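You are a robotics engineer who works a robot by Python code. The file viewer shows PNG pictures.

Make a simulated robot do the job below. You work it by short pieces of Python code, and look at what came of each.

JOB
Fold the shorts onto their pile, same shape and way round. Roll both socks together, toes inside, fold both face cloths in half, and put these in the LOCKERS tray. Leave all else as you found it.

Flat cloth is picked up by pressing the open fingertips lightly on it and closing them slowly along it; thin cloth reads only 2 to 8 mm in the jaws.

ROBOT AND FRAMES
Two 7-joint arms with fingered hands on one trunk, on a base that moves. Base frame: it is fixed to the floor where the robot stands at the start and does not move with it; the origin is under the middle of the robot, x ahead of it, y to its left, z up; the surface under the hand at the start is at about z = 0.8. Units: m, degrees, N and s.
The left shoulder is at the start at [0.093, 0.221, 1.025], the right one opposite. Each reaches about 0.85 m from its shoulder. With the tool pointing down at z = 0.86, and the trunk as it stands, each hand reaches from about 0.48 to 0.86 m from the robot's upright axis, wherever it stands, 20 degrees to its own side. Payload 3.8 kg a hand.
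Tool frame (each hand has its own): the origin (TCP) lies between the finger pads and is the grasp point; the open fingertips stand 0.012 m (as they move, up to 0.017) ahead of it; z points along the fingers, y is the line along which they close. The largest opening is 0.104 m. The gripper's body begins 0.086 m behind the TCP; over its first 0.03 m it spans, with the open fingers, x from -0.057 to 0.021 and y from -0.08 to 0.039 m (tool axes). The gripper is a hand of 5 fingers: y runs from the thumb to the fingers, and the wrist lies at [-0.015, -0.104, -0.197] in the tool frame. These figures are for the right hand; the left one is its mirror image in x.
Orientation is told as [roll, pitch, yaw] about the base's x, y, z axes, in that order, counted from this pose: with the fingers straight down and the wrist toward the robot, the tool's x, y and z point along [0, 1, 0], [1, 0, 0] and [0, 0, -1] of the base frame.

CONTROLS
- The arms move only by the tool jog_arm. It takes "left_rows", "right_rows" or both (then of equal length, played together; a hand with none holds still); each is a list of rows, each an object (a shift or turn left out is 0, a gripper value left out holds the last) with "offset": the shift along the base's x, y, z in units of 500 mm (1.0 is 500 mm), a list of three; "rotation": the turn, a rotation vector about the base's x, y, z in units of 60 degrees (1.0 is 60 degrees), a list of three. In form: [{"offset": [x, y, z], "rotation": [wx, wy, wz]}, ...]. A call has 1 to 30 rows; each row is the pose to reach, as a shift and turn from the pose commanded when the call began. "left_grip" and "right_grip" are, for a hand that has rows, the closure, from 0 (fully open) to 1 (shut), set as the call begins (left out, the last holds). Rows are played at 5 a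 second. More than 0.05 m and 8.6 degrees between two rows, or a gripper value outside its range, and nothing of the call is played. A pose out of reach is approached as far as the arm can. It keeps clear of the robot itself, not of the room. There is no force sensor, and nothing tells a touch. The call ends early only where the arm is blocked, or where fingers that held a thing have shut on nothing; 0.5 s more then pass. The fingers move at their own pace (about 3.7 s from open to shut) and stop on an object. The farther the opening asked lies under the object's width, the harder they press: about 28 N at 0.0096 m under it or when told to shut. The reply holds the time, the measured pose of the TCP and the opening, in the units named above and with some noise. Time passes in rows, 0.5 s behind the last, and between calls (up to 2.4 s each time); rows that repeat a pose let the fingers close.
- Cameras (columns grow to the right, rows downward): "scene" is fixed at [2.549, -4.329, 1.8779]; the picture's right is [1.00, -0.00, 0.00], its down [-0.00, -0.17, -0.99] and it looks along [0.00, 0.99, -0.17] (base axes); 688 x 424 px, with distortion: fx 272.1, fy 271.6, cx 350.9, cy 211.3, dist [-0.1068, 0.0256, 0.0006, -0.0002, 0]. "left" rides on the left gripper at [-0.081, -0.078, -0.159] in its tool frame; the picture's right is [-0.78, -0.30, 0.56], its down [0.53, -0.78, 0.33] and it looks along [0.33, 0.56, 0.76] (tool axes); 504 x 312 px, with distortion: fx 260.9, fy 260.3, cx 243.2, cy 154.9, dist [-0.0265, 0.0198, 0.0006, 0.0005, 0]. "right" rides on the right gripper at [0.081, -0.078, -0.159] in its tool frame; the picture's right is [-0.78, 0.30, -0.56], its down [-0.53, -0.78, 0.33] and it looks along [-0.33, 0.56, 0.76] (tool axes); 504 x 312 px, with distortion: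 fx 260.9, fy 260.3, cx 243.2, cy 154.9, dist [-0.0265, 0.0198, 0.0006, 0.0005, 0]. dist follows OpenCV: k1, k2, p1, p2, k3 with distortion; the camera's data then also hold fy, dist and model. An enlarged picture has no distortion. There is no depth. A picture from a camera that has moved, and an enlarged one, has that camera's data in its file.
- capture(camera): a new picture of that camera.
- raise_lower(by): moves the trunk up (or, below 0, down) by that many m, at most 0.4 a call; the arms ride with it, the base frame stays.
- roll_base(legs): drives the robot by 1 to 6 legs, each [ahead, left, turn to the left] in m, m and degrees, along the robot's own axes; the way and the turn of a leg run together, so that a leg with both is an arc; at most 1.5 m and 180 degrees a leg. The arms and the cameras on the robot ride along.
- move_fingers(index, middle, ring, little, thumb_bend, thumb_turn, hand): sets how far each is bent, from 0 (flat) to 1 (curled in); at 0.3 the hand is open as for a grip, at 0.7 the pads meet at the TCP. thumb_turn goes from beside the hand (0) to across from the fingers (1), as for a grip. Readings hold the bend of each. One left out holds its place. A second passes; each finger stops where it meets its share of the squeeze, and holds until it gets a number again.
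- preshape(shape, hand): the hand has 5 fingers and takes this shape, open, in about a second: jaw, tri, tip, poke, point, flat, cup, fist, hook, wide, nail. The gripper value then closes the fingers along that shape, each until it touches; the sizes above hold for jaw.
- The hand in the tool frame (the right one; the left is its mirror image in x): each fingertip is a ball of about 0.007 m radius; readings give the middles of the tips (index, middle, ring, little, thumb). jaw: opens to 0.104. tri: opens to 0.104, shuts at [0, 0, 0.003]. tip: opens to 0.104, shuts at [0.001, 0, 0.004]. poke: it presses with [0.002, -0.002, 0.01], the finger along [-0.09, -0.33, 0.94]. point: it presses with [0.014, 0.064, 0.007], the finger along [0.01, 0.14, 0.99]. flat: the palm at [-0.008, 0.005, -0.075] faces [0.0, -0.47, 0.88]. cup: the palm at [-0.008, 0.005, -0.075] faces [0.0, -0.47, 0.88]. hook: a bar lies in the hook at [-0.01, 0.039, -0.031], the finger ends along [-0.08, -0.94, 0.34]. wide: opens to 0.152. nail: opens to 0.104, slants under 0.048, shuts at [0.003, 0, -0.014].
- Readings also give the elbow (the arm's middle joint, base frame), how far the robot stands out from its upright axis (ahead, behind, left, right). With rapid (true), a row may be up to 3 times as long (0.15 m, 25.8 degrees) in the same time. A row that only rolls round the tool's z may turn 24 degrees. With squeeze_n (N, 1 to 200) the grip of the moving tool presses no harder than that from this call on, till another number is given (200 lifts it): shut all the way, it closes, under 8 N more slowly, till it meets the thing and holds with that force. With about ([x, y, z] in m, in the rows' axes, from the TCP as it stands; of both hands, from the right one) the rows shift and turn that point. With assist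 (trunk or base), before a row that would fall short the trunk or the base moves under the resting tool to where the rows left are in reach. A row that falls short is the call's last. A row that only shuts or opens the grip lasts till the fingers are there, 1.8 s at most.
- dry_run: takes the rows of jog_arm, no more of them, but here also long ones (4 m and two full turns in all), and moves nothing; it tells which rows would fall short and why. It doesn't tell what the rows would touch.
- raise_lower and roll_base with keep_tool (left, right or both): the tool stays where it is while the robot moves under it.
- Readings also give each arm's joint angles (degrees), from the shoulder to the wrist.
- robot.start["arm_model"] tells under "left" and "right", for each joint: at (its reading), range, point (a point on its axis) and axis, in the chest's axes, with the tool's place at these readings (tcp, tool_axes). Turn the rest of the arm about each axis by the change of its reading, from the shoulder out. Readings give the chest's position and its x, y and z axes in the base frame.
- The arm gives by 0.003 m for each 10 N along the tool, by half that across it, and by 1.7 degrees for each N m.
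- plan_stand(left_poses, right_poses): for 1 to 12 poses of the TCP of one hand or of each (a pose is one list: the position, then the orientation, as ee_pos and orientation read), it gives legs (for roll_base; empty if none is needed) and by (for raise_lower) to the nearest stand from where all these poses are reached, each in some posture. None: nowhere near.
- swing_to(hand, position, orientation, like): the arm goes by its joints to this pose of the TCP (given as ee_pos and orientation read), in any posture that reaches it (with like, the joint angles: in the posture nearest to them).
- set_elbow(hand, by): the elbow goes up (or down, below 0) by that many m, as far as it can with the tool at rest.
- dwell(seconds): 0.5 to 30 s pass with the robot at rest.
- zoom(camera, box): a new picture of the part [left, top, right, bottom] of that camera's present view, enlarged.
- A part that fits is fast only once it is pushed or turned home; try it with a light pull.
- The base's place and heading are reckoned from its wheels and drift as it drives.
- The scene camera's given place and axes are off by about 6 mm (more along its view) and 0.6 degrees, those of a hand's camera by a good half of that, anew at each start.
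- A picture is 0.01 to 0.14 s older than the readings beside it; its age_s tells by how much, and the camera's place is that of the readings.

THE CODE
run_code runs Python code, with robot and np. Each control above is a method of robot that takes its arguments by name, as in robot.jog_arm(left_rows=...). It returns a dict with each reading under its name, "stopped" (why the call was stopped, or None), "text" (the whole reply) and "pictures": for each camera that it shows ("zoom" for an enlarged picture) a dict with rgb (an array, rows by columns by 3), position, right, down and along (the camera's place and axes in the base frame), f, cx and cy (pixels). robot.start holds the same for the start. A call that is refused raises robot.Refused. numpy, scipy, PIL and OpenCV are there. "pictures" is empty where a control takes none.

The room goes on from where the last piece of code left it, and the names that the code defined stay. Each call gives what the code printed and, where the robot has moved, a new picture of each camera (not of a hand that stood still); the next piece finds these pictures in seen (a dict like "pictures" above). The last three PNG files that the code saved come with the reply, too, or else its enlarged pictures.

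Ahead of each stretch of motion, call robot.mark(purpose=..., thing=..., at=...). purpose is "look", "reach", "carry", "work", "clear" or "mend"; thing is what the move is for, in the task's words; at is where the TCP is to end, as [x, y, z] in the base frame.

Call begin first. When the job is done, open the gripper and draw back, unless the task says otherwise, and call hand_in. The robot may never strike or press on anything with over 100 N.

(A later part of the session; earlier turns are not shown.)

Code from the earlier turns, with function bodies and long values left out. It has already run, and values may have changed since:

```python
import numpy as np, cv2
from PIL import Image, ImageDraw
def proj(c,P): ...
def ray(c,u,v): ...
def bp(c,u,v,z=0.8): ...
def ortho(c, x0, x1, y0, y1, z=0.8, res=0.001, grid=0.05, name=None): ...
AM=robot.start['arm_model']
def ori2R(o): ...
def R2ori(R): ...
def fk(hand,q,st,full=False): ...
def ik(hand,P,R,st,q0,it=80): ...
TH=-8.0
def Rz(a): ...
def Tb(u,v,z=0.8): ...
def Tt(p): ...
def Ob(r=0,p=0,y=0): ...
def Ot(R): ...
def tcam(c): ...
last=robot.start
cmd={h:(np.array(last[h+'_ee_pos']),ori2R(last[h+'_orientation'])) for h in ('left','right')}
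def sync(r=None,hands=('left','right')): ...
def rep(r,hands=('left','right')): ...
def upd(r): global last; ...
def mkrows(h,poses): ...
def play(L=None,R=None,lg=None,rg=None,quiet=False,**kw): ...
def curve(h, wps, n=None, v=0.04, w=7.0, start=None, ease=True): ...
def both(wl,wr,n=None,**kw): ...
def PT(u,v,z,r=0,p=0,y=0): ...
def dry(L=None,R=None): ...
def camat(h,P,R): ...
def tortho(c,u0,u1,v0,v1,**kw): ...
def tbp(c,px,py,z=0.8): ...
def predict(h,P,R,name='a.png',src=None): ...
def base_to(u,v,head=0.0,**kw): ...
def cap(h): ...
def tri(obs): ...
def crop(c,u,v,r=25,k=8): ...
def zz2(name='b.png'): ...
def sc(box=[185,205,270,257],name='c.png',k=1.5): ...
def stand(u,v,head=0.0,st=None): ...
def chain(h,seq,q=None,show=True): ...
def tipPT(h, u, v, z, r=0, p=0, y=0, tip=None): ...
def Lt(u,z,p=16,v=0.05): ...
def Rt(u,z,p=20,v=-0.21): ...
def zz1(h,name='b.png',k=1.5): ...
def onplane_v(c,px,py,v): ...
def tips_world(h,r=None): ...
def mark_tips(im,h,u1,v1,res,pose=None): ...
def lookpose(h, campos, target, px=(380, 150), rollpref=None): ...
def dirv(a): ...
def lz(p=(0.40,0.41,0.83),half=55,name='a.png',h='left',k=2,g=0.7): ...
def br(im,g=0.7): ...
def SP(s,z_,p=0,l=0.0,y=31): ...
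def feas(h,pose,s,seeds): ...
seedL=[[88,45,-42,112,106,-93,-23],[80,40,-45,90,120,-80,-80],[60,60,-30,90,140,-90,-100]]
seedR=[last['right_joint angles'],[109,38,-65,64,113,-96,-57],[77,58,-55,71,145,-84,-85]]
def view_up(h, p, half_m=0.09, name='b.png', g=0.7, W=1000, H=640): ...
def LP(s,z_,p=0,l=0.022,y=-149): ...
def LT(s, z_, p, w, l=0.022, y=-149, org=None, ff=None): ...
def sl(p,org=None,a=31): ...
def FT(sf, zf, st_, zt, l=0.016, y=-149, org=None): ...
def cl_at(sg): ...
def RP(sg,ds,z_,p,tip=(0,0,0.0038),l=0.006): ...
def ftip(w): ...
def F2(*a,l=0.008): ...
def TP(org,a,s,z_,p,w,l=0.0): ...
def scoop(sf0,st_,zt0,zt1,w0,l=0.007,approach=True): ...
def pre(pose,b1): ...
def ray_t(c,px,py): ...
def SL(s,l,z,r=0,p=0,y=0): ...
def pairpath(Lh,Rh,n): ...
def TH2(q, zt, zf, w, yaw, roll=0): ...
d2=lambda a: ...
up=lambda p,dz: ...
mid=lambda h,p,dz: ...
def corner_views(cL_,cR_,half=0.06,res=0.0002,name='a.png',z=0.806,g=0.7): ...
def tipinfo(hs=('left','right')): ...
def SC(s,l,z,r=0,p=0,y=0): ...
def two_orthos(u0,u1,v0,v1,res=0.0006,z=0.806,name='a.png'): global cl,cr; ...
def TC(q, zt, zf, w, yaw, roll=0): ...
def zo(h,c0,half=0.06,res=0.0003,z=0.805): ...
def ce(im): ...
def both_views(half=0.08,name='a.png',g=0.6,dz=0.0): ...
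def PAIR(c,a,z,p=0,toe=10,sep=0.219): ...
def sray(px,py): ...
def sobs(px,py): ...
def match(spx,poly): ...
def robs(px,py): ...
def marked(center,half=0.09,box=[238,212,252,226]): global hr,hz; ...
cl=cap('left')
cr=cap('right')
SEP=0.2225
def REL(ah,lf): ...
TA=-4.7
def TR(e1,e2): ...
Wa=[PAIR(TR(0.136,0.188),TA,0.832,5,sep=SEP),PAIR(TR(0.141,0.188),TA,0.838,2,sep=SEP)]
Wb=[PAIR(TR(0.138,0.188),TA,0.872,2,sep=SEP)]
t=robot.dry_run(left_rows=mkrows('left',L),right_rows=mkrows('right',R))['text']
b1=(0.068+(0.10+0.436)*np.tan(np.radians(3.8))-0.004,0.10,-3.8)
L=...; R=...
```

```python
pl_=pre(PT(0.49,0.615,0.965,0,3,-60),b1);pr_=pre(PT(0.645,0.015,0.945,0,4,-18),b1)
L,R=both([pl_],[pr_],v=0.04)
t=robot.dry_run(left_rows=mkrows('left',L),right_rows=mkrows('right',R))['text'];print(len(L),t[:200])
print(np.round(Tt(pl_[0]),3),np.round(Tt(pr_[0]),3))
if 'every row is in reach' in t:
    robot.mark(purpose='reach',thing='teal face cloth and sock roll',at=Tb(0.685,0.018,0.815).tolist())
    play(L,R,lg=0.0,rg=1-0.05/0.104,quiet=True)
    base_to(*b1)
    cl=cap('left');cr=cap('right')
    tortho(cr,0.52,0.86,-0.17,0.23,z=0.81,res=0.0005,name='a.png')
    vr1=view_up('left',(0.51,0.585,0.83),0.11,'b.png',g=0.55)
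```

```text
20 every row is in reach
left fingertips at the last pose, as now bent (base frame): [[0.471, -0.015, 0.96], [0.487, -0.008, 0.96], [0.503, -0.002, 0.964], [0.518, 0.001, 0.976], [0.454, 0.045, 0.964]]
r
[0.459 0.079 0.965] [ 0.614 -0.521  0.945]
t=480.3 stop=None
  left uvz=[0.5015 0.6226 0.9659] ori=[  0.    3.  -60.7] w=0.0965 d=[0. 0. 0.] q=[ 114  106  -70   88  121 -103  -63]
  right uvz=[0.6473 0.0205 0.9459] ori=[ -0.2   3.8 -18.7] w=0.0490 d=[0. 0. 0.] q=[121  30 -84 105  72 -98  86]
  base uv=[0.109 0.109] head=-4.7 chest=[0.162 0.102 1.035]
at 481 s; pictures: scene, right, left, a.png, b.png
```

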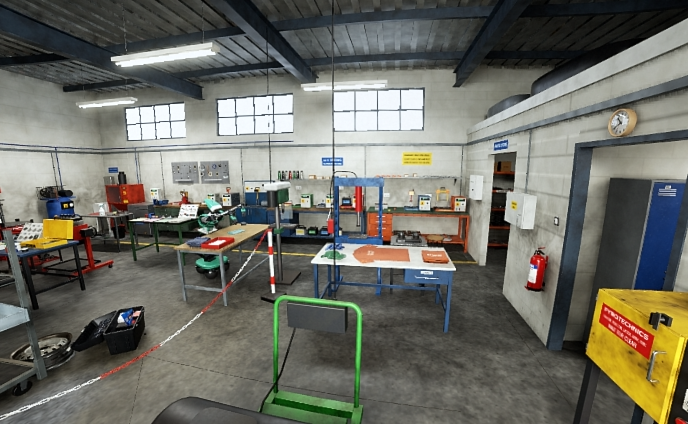

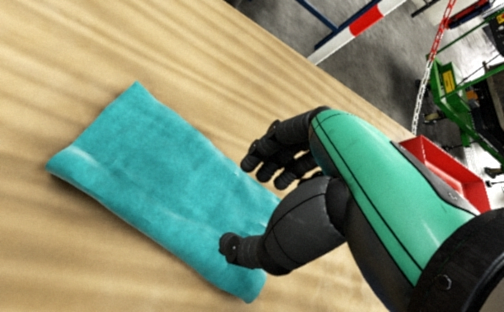

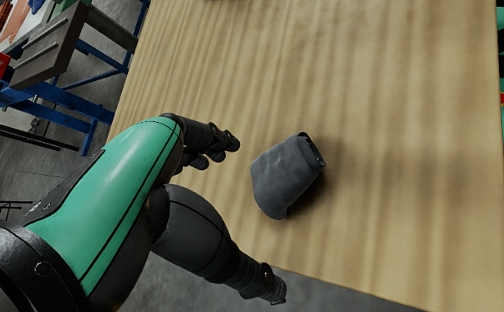

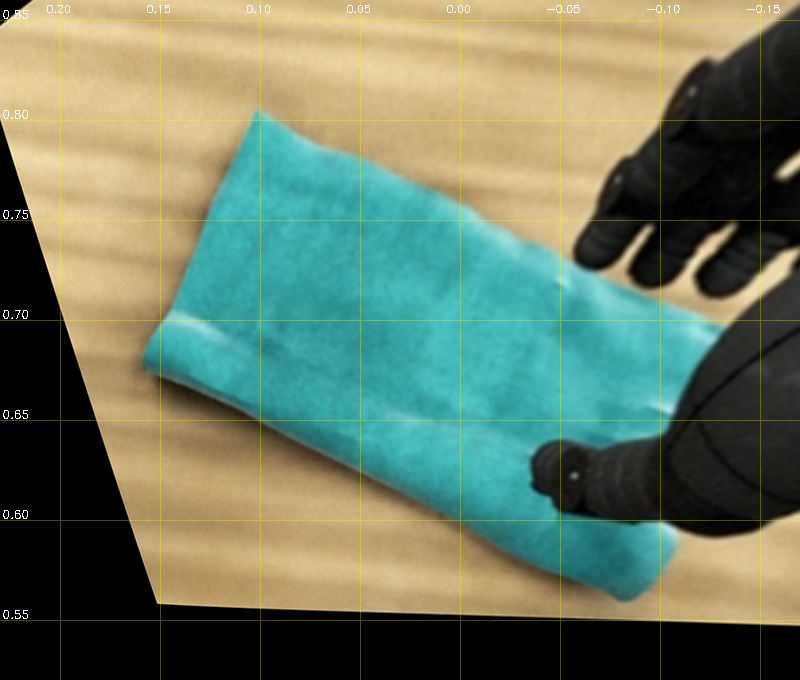

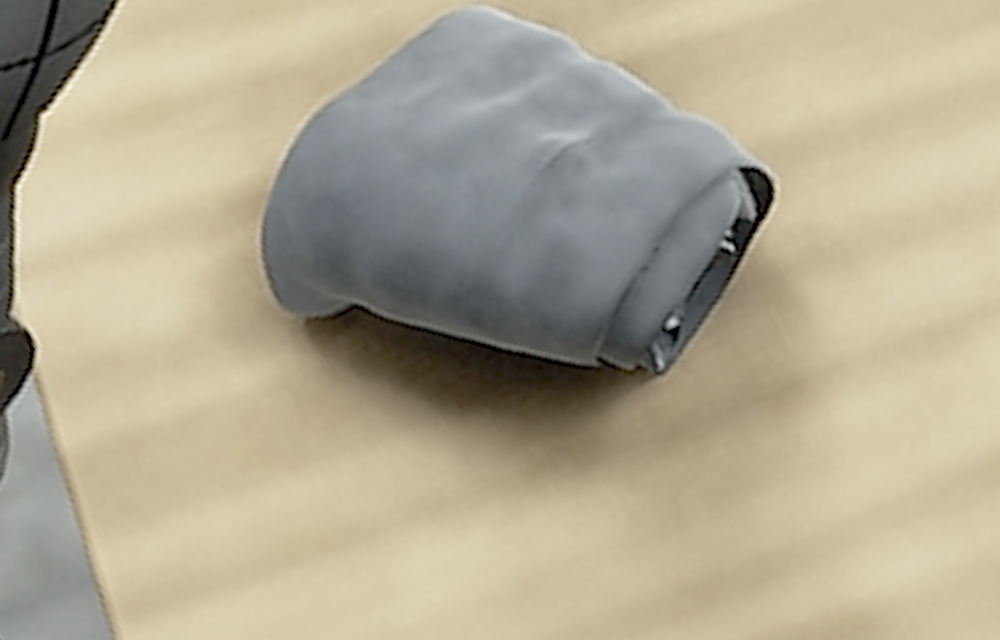

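```python
im=np.array(tortho(vr1,0.42,0.60,0.46,0.66,z=0.828,res=0.00025,name=None))
Image.fromarray(im).save('a.png');print(Tt(vr1['position']))
z=sc([233,219,245,228],'c.png',1.7)
```

```text
[0.39535445 0.64590864 1.1281    ]
at 483 s; pictures: a.png, c.png
```

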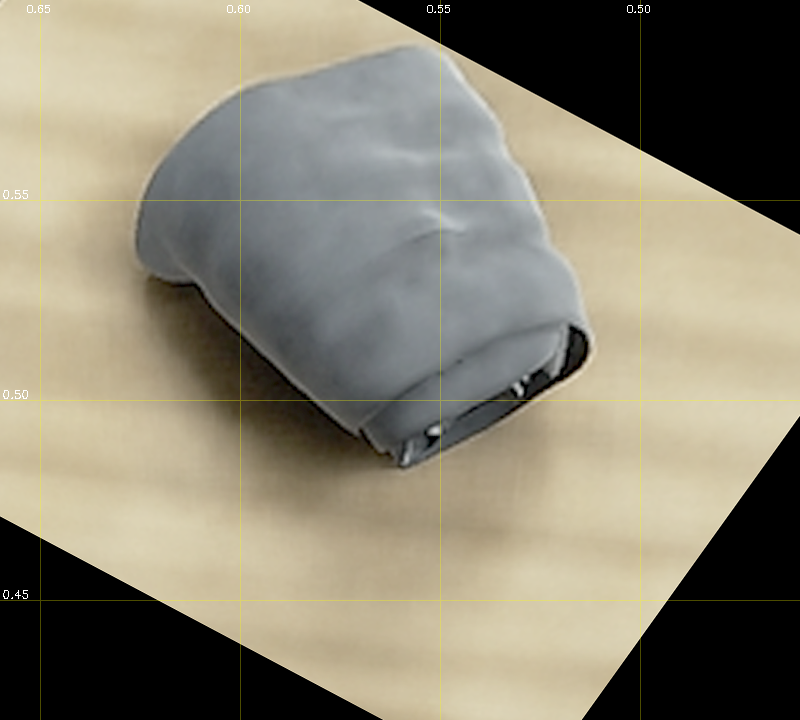

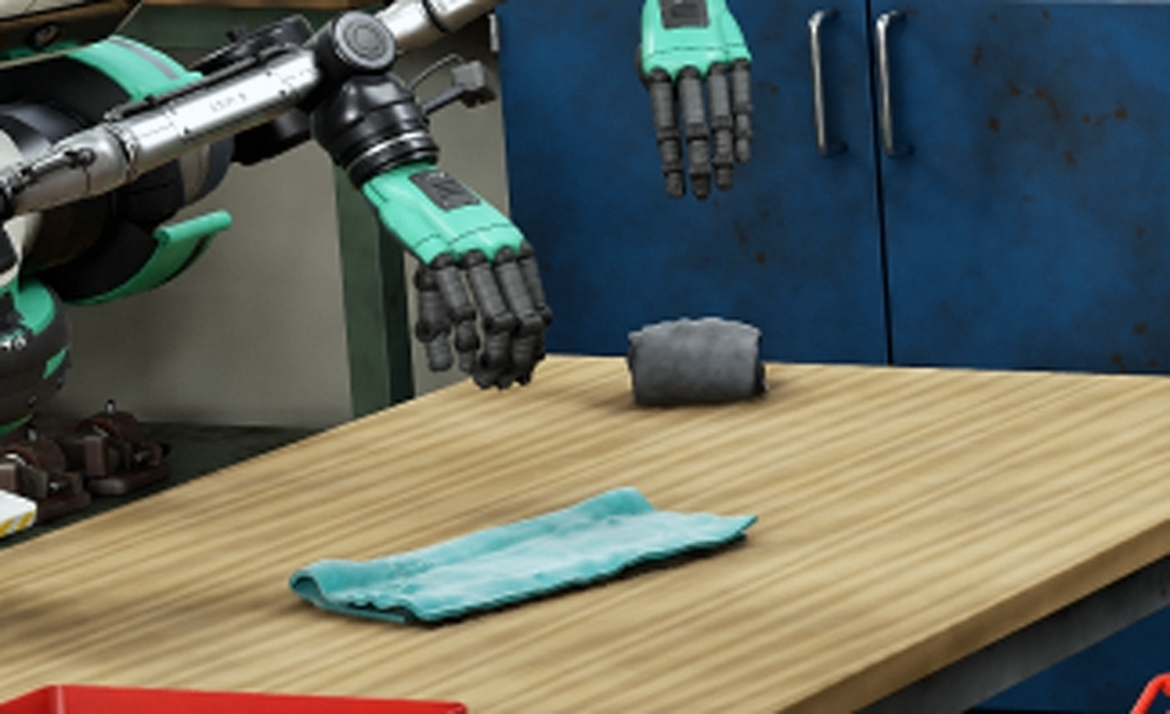

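```python
qT=np.array([0.689,0.004]);yT=-25.0
qS=np.array([0.529,0.561]);yS=-54.0
WL=[PT(0.524,0.570,0.895,0,5,yS),PT(qS[0],qS[1],0.865,0,6,yS)]
WR=[PT(0.678,0.008,0.885,0,1,-23),TC(qT,0.842,0.8415,0.046,yT)]
L,R=both(WL,WR,v=0.018)
t=robot.dry_run(left_rows=mkrows('left',L+[PT(qS[0],qS[1],0.82,0,6,yS)]),right_rows=mkrows('right',R+[TC(qT,0.813,0.812,0.046,yT)]))['text'];print(len(L),t[:200])
if 'every row is in reach' in t:
    robot.mark(purpose='reach',thing='teal face cloth and sock roll',at=TC(qT,0.813,0.812,0.046,yT)[0].tolist())
    play(L,R,rg=1-0.046/0.104)
    corner_views(None,qT,half=0.08,res=0.00025,g=0.8,z=0.809)
    v2=view_up('left',(0.533,0.567,0.83),0.10,None,g=0.55,W=900,H=900)
    im=np.array(tortho(v2,0.45,0.61,0.48,0.64,z=0.826,res=0.00025,name=None));mark_tips(im,'left',0.61,0.64,0.00025)
    Image.fromarray(np.hstack([im,cv2.resize(v2['rgb'],(im.shape[0],im.shape[0]))])).save('b.png')
```

```text
8 every row is in reach
left fingertips at the last pose, as now bent (base frame): [[0.624, 0.429, 0.811], [0.639, 0.436, 0.81], [0.654, 0.444, 0.814], [0.668, 0.451, 0.833], [0.574, 0.535, 0.825]]
rig
t=487.0 stop=None
  left uvz=[0.5289 0.5613 0.8646] ori=[ -0.1   6.  -54. ] w=0.0965 d=[-0.1  0.3 -0.4] q=[107 111 -82 106 117 -79 -54]
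  right uvz=[0.6887 0.0048 0.8447] ori=[  0.1  -0.8 -24.9] w=0.0460 d=[-0.2  0.8 -0.7] q=[113  29 -94 103  57 -91  94]
  base uv=[0.109 0.109] head=-4.7 chest=[0.162 0.103 1.035]
at 488 s; pictures: scene, right, left, a.png, b.png
```

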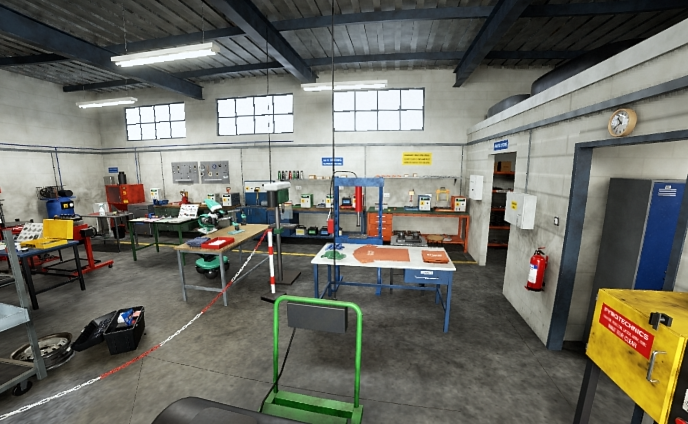

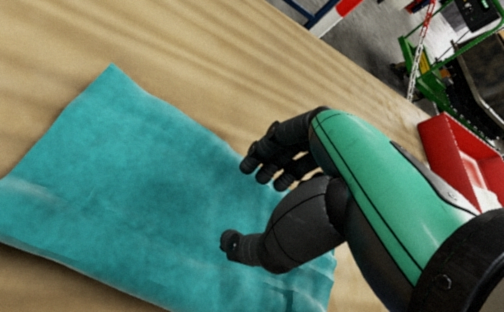

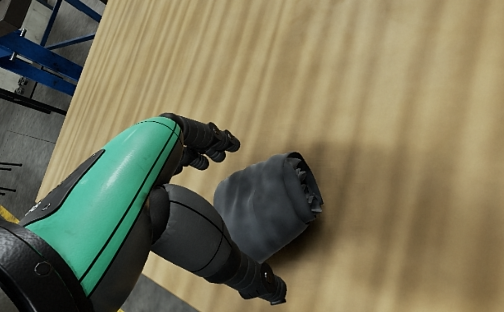

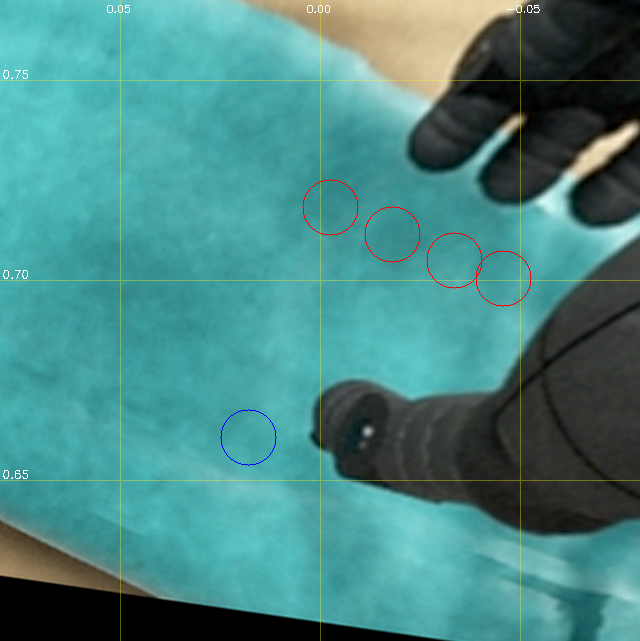

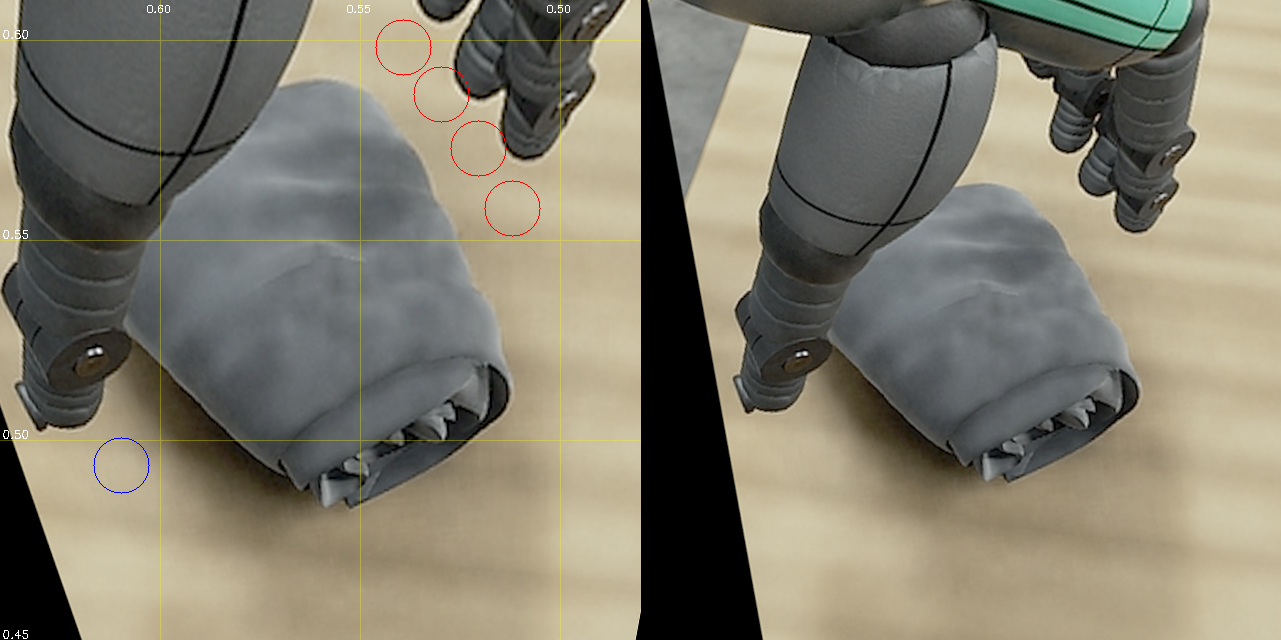

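```python
qT=np.array([0.697,0.0]);qS=np.array([0.529,0.561])
L,R=both([PT(qS[0],qS[1],0.835,0,7,yS),PT(qS[0],qS[1],0.8215,0,8,yS)],[TC(qT,0.824,0.8235,0.046,yT),TC(qT,0.8138,0.8130,0.046,yT)],n=6)
f0={h:np.array(last[h+'_fingertips']) for h in ('left','right')}
play(L,R,lg=1-0.085/0.104);tipinfo()
both_views(half=0.10,g=0.6)
```

```text
t=491.2 stop=None
  left uvz=[0.5295 0.5614 0.8219] ori=[ -0.1   7.9 -53.9] w=0.0851 d=[0.5 0.4 0.4] q=[104 110 -86 107 115 -73 -56]
  right uvz=[6.972e-01 4.000e-04 8.181e-01] ori=[ -0.2  -0.4 -25. ] w=0.0460 d=[0.3 0.4 1.1] q=[110  29 -95 101  55 -88  94]
  base uv=[0.109 0.109] head=-4.7 chest=[0.162 0.103 1.035]
left z [0.8113 0.8111 0.8152 0.8299 0.8255] moved mm [ 6.8  9.4  9.1  8.8 11.4]
right z [0.814  0.8144 0.818  0.8304 0.8142] moved mm [0. 0. 0. 0. 0.]
at 492 s; pictures: scene, right, left, a.png
```

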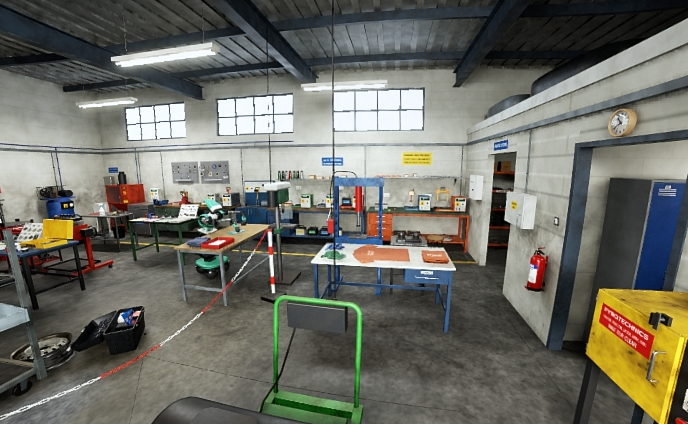

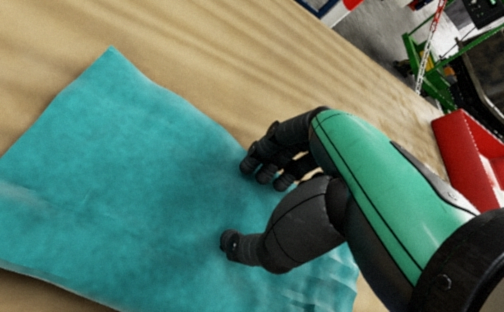

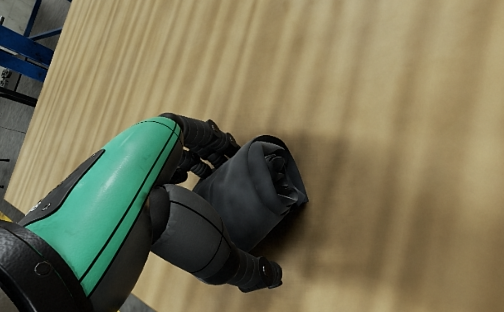

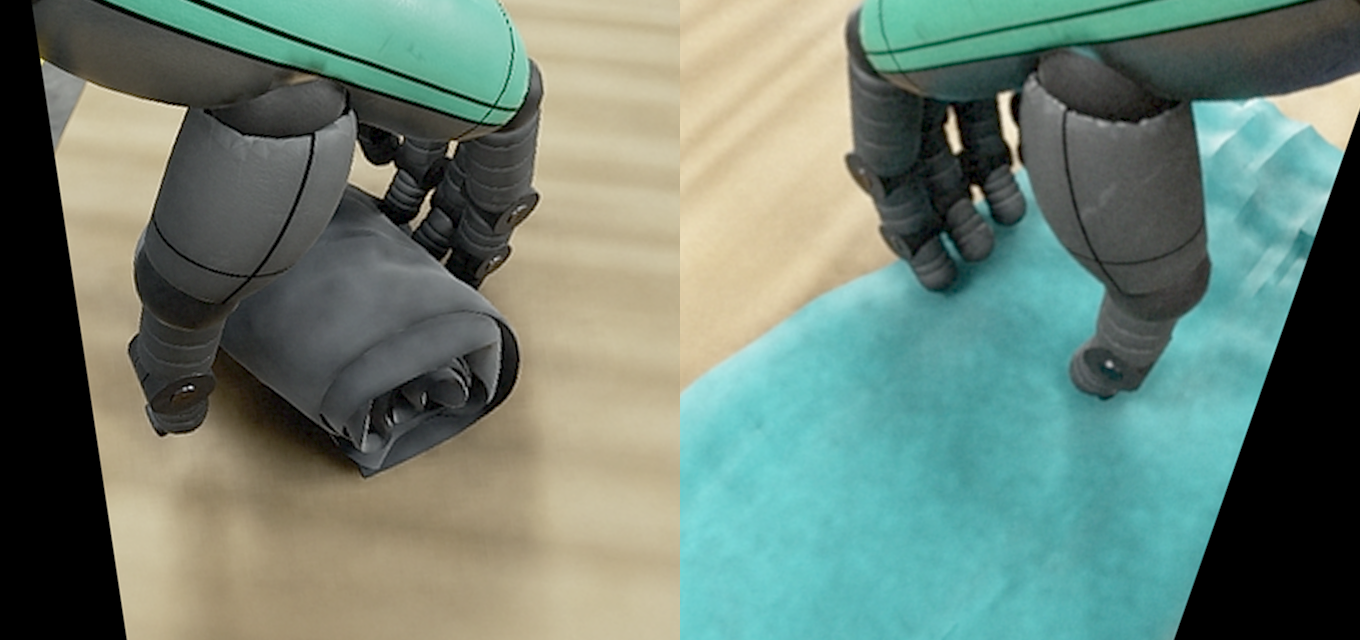

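```python
ws=[0.046,0.046,0.041,0.035,0.03,0.024,0.022,0.022,0.022]
R=[TC(qT,0.8122,0.8110,w,yT) for w in ws[:2]]
L=curve('left',[PT(qS[0],qS[1],0.8185,0,3,yS)],n=2,ease=False)
play(L,R,quiet=True);print(np.round(1000*(np.array(last['right_ee_pos'])-cmd['right'][0]),1))
R=[TC(qT,0.8120,0.8108,w,yT) for w in ws[2:]]+[TC(qT,0.8120,0.8108,0.022,yT)]
L=[PT(qS[0],qS[1],0.8185,0,3,yS)]*len(R)
play(L,R,lg=1-0.040/0.104,rg=1-0.022/0.104);tipinfo()
print(last['left_fingertips'],last['right_fingertips'])
both_views(half=0.10,g=0.6)
z=sc([226,219,250,238],'c.png',1.7)
```

```text
[0.6 0.5 1.9]
t=495.9 stop=None
  left uvz=[0.5289 0.5625 0.8185] ori=[  0.1   3.  -53.9] w=0.0243 d=[-0.1  1.5  0. ] q=[106 112 -89 106 120 -71 -61]
  right uvz=[6.98e-01 6.00e-04 8.17e-01] ori=[ -0.1  -0.4 -25. ] w=0.0106 d=[1.  0.5 2. ] q=[111  29 -96 101  55 -88  94]
  base uv=[0.109 0.109] head=-4.7 chest=[0.162 0.103 1.034]
left z [0.8137 0.813  0.8178 0.8294 0.8171] moved mm [38.9 42.7 46.3 43.3 39.1]
right z [0.813  0.8125 0.8173 0.83   0.8145] moved mm [19.8 17.6 24.  23.7 20. ]
[[-0.0059, 0.0185, 0.0038], [0.0106, 0.0167, 0.0047], [0.0286, 0.013, 0.0001], [0.043, 0.0139, -0.0116], [-0.0008, -0.0214, 0.0025]] [[0.0057, 0.01, 0.0041], [-0.0109, 0.0126, 0.0046], [-0.0278, 0.0068, -0.0002], [-0.0429, 0.0084, -0.0129], [-0.0001, -0.011, 0.0024]]
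at 496 s; pictures: scene, right, left, a.png, c.png
```

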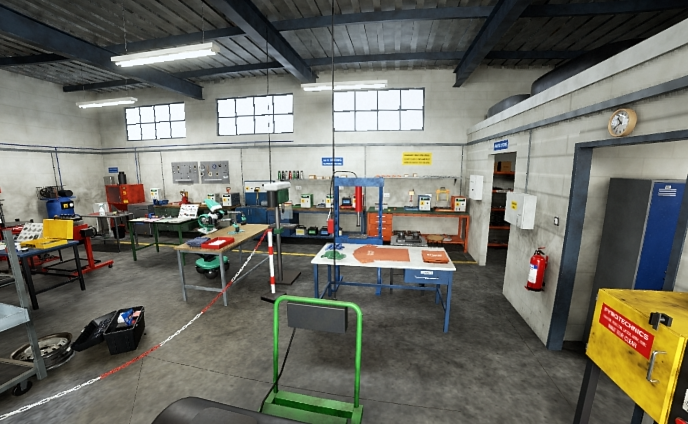

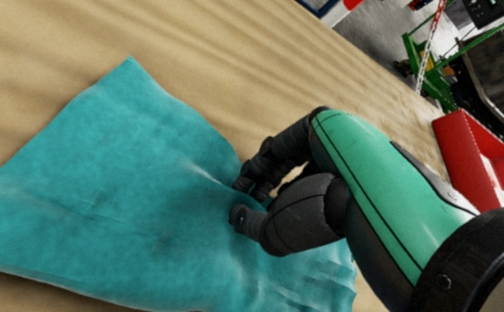

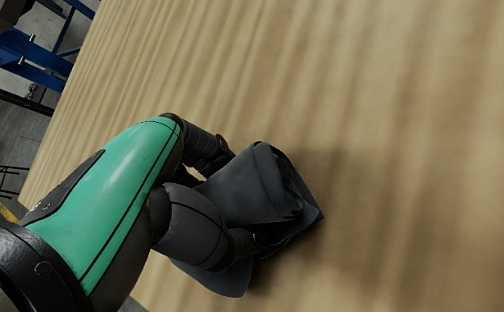

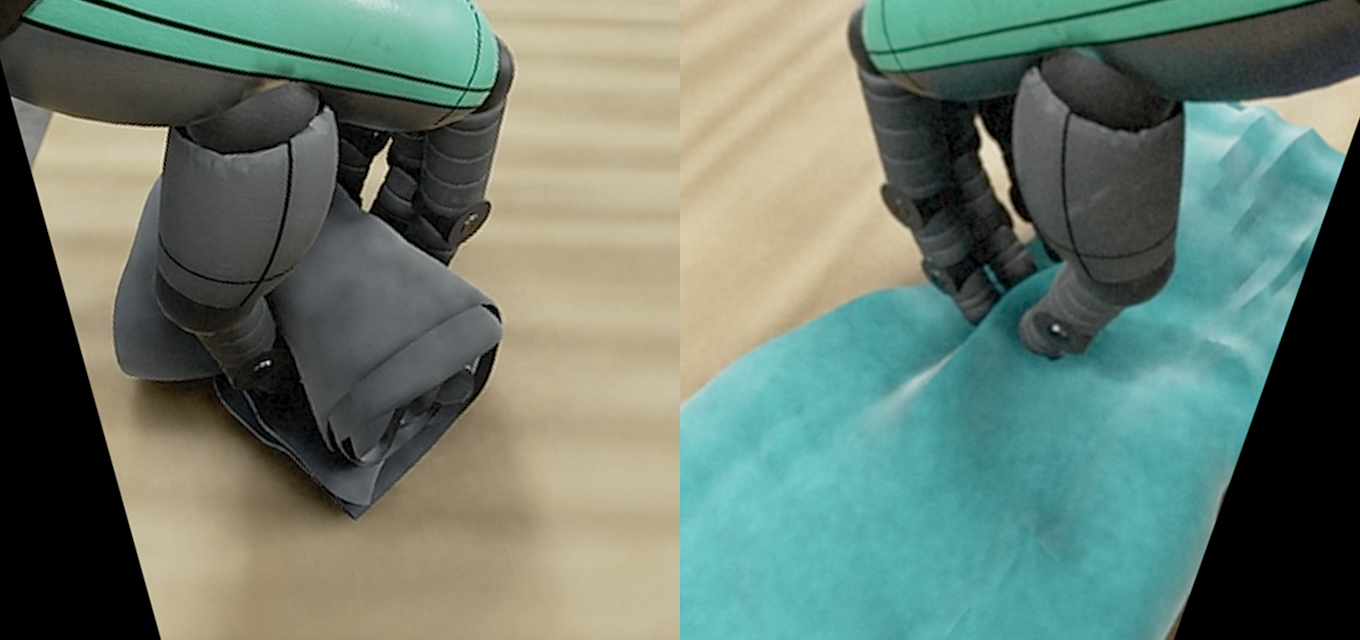

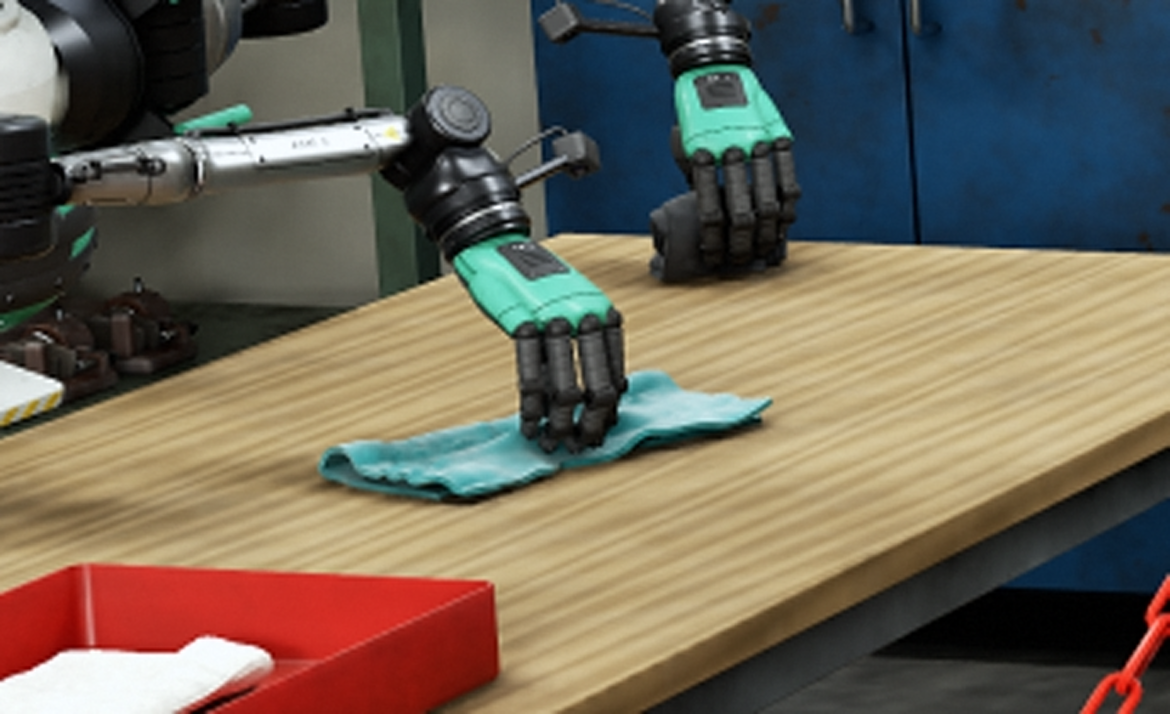

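```python
R=[TC(qT,0.8120+0.0004*i,0.8108+0.0004*i,0.02,yT) for i in range(5)]
play(R=R,rg=1.0,quiet=True)
robot.mark(purpose='carry',thing='teal face cloth and sock roll',at=Tb(qT[0],qT[1],0.87).tolist())
L,R=both([PT(qS[0],qS[1],0.865,0,3,yS)],[PT(qT[0],qT[1],0.868,0,0,yT)],n=6)
play(L,R)
print(last['left_fingertips'],last['right_fingertips'])
both_views(half=0.12,g=0.6)
z=sc([226,219,250,238],'c.png',1.7)
```

```text
t=499.2 stop=None
  left uvz=[0.5294 0.5624 0.865 ] ori=[  0.1   3.  -53.9] w=0.0239 d=[0.4 1.4 0. ] q=[106 112 -82 105 120 -78 -57]
  right uvz=[0.6972 0.0012 0.868 ] ori=[ -0.1  -0.3 -25. ] w=0.0023 d=[0.2 1.2 0. ] q=[114  29 -92 100  59 -92  91]
  base uv=[0.109 0.109] head=-4.7 chest=[0.163 0.103 1.034]
[[-0.0059, 0.0185, 0.0038], [0.0106, 0.0167, 0.0047], [0.0286, 0.013, 0.0001], [0.043, 0.0139, -0.0116], [0.0003, -0.0199, 0.0035]] [[0.0043, 0.0087, 0.0041], [-0.0103, 0.0075, 0.004], [-0.0286, 0.0019, 0.0012], [-0.0429, 0.0025, -0.0118], [-0.0012, -0.0041, 0.0012]]
at 500 s; pictures: scene, right, left, a.png, c.png
```

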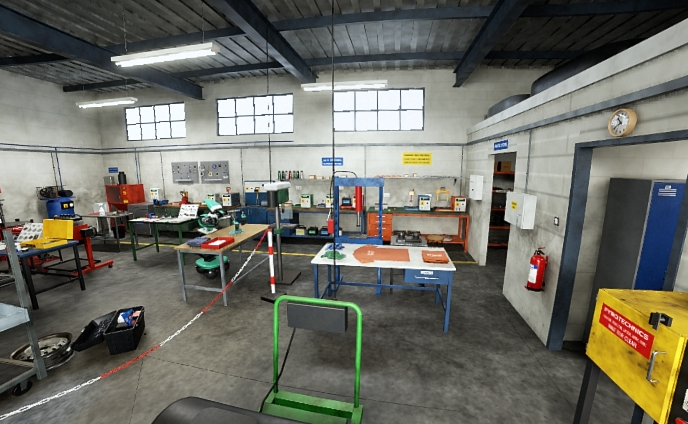

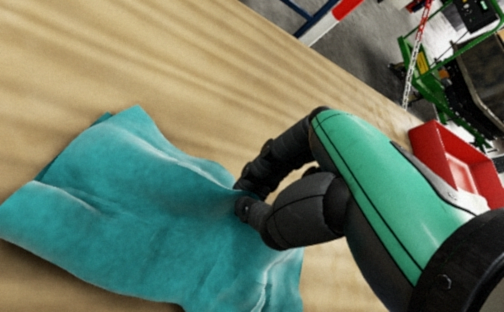

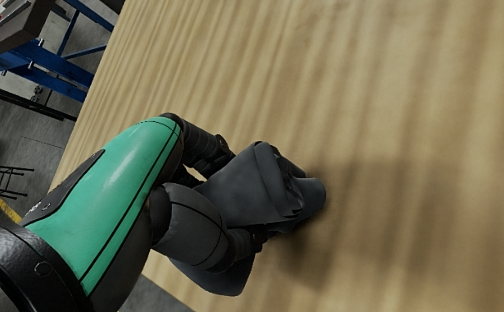

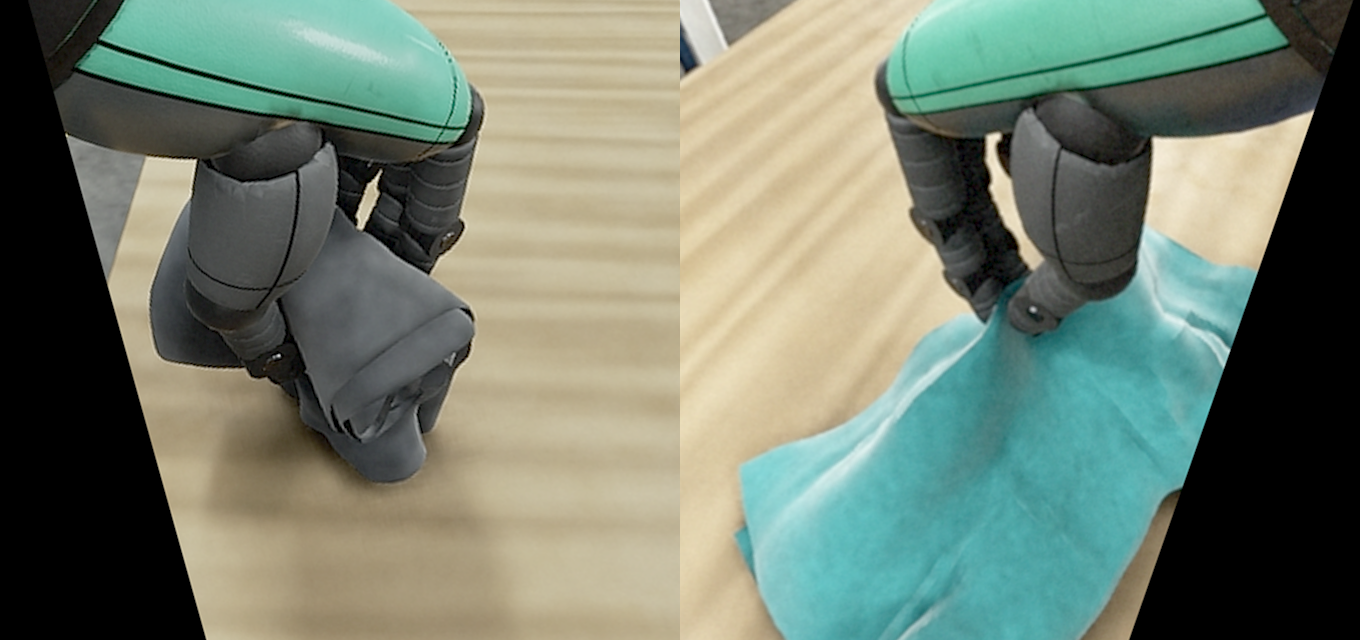

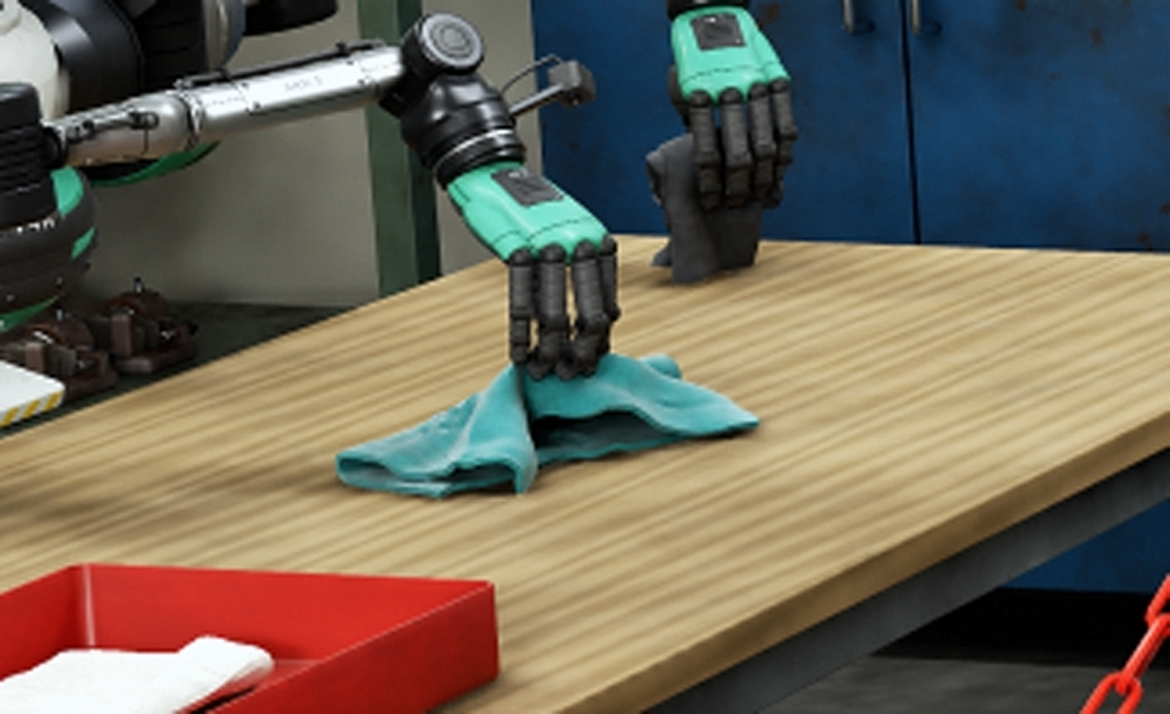

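```python
robot.mark(purpose='mend',thing='teal face cloth',at=TC(qT,0.814,0.813,0.02,yT)[0].tolist())
R=curve('right',[TC(qT,0.8145,0.8135,0.02,yT)],n=7)
play(R=R,quiet=True)
R=[TC(qT,0.8135,0.8127,w,yT) for w in (0.02,0.02,0.02,0.025,0.03,0.035,0.04,0.045,0.046)]+curve('right',[PT(qT[0]-0.004,qT[1]+0.002,0.85,0,0,yT),PT(0.665,0.015,0.92,0,3,-20)],n=6,start=TC(qT,0.8135,0.8127,0.046,yT))
play(R=R,rg=1-0.046/0.104)
cr=cap('right');tortho(cr,0.52,0.86,-0.17,0.23,z=0.81,res=0.0005,name='a.png')
z=sc([226,219,250,238],'c.png',1.7)
```

```text
t=505.2 stop=None
  right uvz=[0.6647 0.0162 0.9206] ori=[  0.    3.  -20.1] w=0.0460 d=[-0.3  1.2  0.6] q=[119  30 -87 104  68 -95  86]
  base uv=[0.109 0.109] head=-4.7 chest=[0.162 0.103 1.035]
at 505 s; pictures: scene, right, a.png, c.png
```

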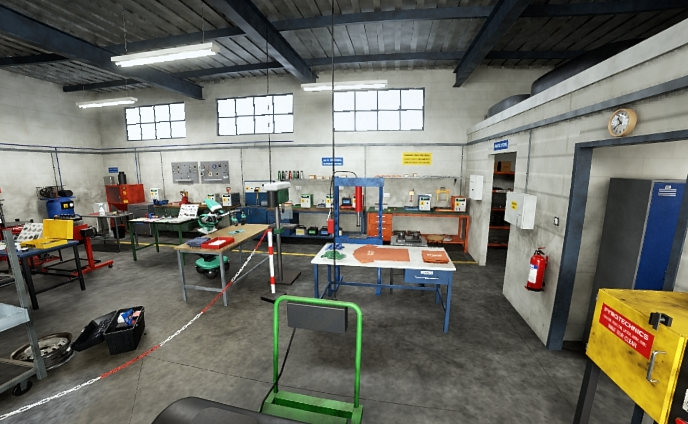

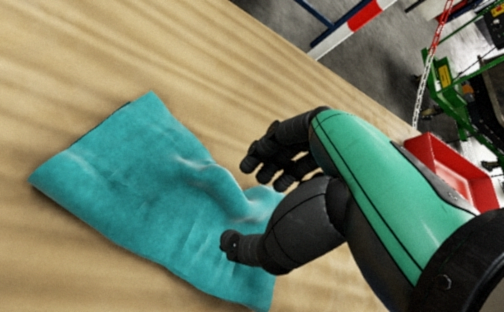

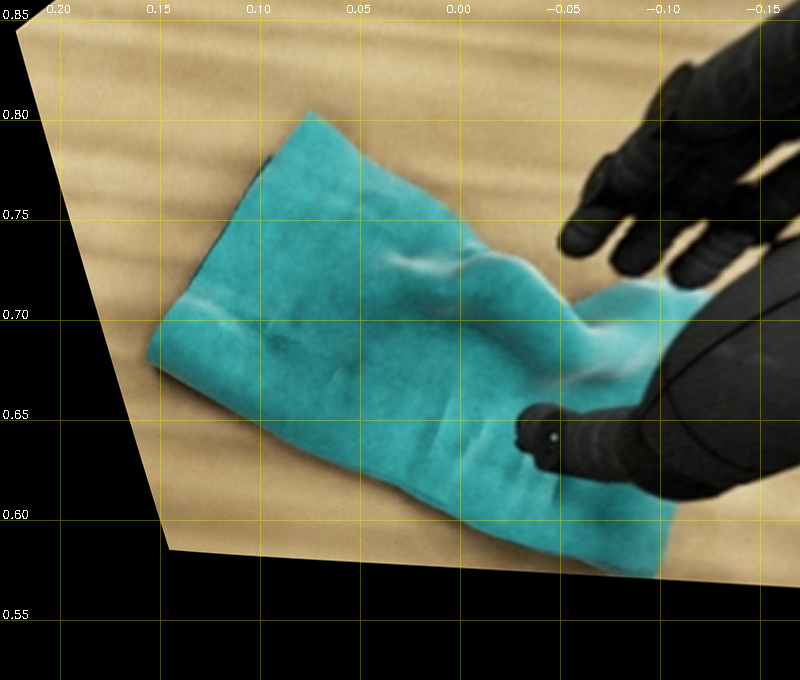

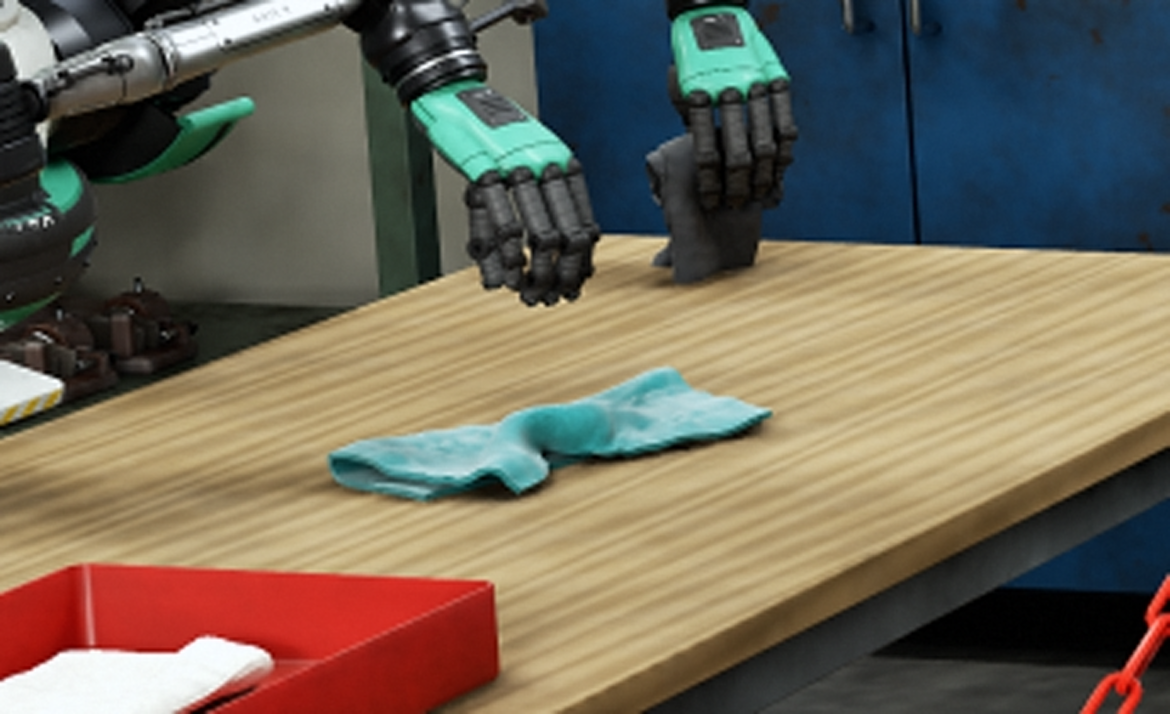

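```python
def RP_(ah,lf,z,r=0,p=0,y=0):
    q=REL(ah,lf);return PT(q[0],q[1],z,r,p,y+last['robot x, y, heading'][2]-TH)
WL=[PT(0.54,0.54,0.945,0,3,-50),RP_(0.58,0.12,0.975,0,3,-32),RP_(0.60,-0.20,0.975,0,3,-25)]
WR=[RP_(0.56,-0.20,0.97,0,2,0),RP_(0.58,-0.38,0.99,0,2,25),RP_(0.60,-0.50,0.99,0,0,45)]
L,R=both(WL,WR,v=0.04)
print(np.round([np.linalg.norm(a[0]-b[0]) for a,b in zip(L,R)],2))
t=robot.dry_run(left_rows=mkrows('left',L),right_rows=mkrows('right',R))['text'];print(len(L),t[:300])
if 'every row is in reach' in t:
    robot.mark(purpose='carry',thing='sock roll',at=Tb(0.68,-0.72,0.835).tolist())
    play(L,R)
    r=upd(robot.roll_base(legs=[[0.008,-0.56,0]]));sync(r);rep(r)
    print(last['left_fingertips'])
    two_orthos(0.50,1.02,-1.0,-0.40,res=0.0009,z=0.862)
    z=sc([193,222,233,255],'c.png',1.7)
```

```text
[0.57 0.58 0.58 0.58 0.58 0.58 0.57 0.56 0.55 0.53 0.51 0.49 0.47 0.45
 0.44 0.42 0.41 0.39 0.38 0.37 0.35 0.34 0.33 0.32 0.31 0.3 ]
26 every row is in reach
left fingertips at the last pose, as now bent (base frame): [[0.675, -0.249, 0.97], [0.684, -0.235, 0.97], [0.692, -0.219, 0.974], [0.702, -0.208, 0.986], [0.648, -0.221, 0.973]]
right fingertips at the last pose, as now bent (base frame): [[0.62, -0.505, 0.986], [0.629, -0.519
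t=511.5 stop=None
  left uvz=[ 0.6903 -0.1388  0.9751] ori=[  0.2   2.7 -29.8] w=0.0236 d=[0.1 0.7 0.1] q=[124 -11 -85  52  80 -75  41]
  right uvz=[ 0.6651 -0.4385  0.9907] ori=[ 0.2  0.1 40.3] w=0.0460 d=[-0.5  0.   0.7] q=[118  60 -71  44 105 -94 -55]
  base uv=[0.109 0.109] head=-4.7 chest=[0.162 0.103 1.036]
t=515.5 stop=None
  left uvz=[ 0.6492 -0.7076  0.9751] ori=[  0.2   2.7 -30. ] w=0.0236 d=[0. 0. 0.] q=[124 -11 -85  52  80 -75  41]
  right uvz=[ 0.6227 -1.0065  0.9898] ori=[ 0.2  0.1 40. ] w=0.0460 d=[0. 0. 0.] q=[118  60 -71  44 105 -94 -55]
  base uv=[ 0.066 -0.458] head=-5.1 chest=[ 0.122 -0.463  1.036]
[[-0.0059, 0.0185, 0.0038], [0.0106, 0.0167, 0.0047], [0.0286, 0.013, 0.0001], [0.043, 0.0139, -0.0116], [0.0003, -0.0199, 0.0035]]
at 516 s; pictures: scene, right, left, a.png, c.png
```

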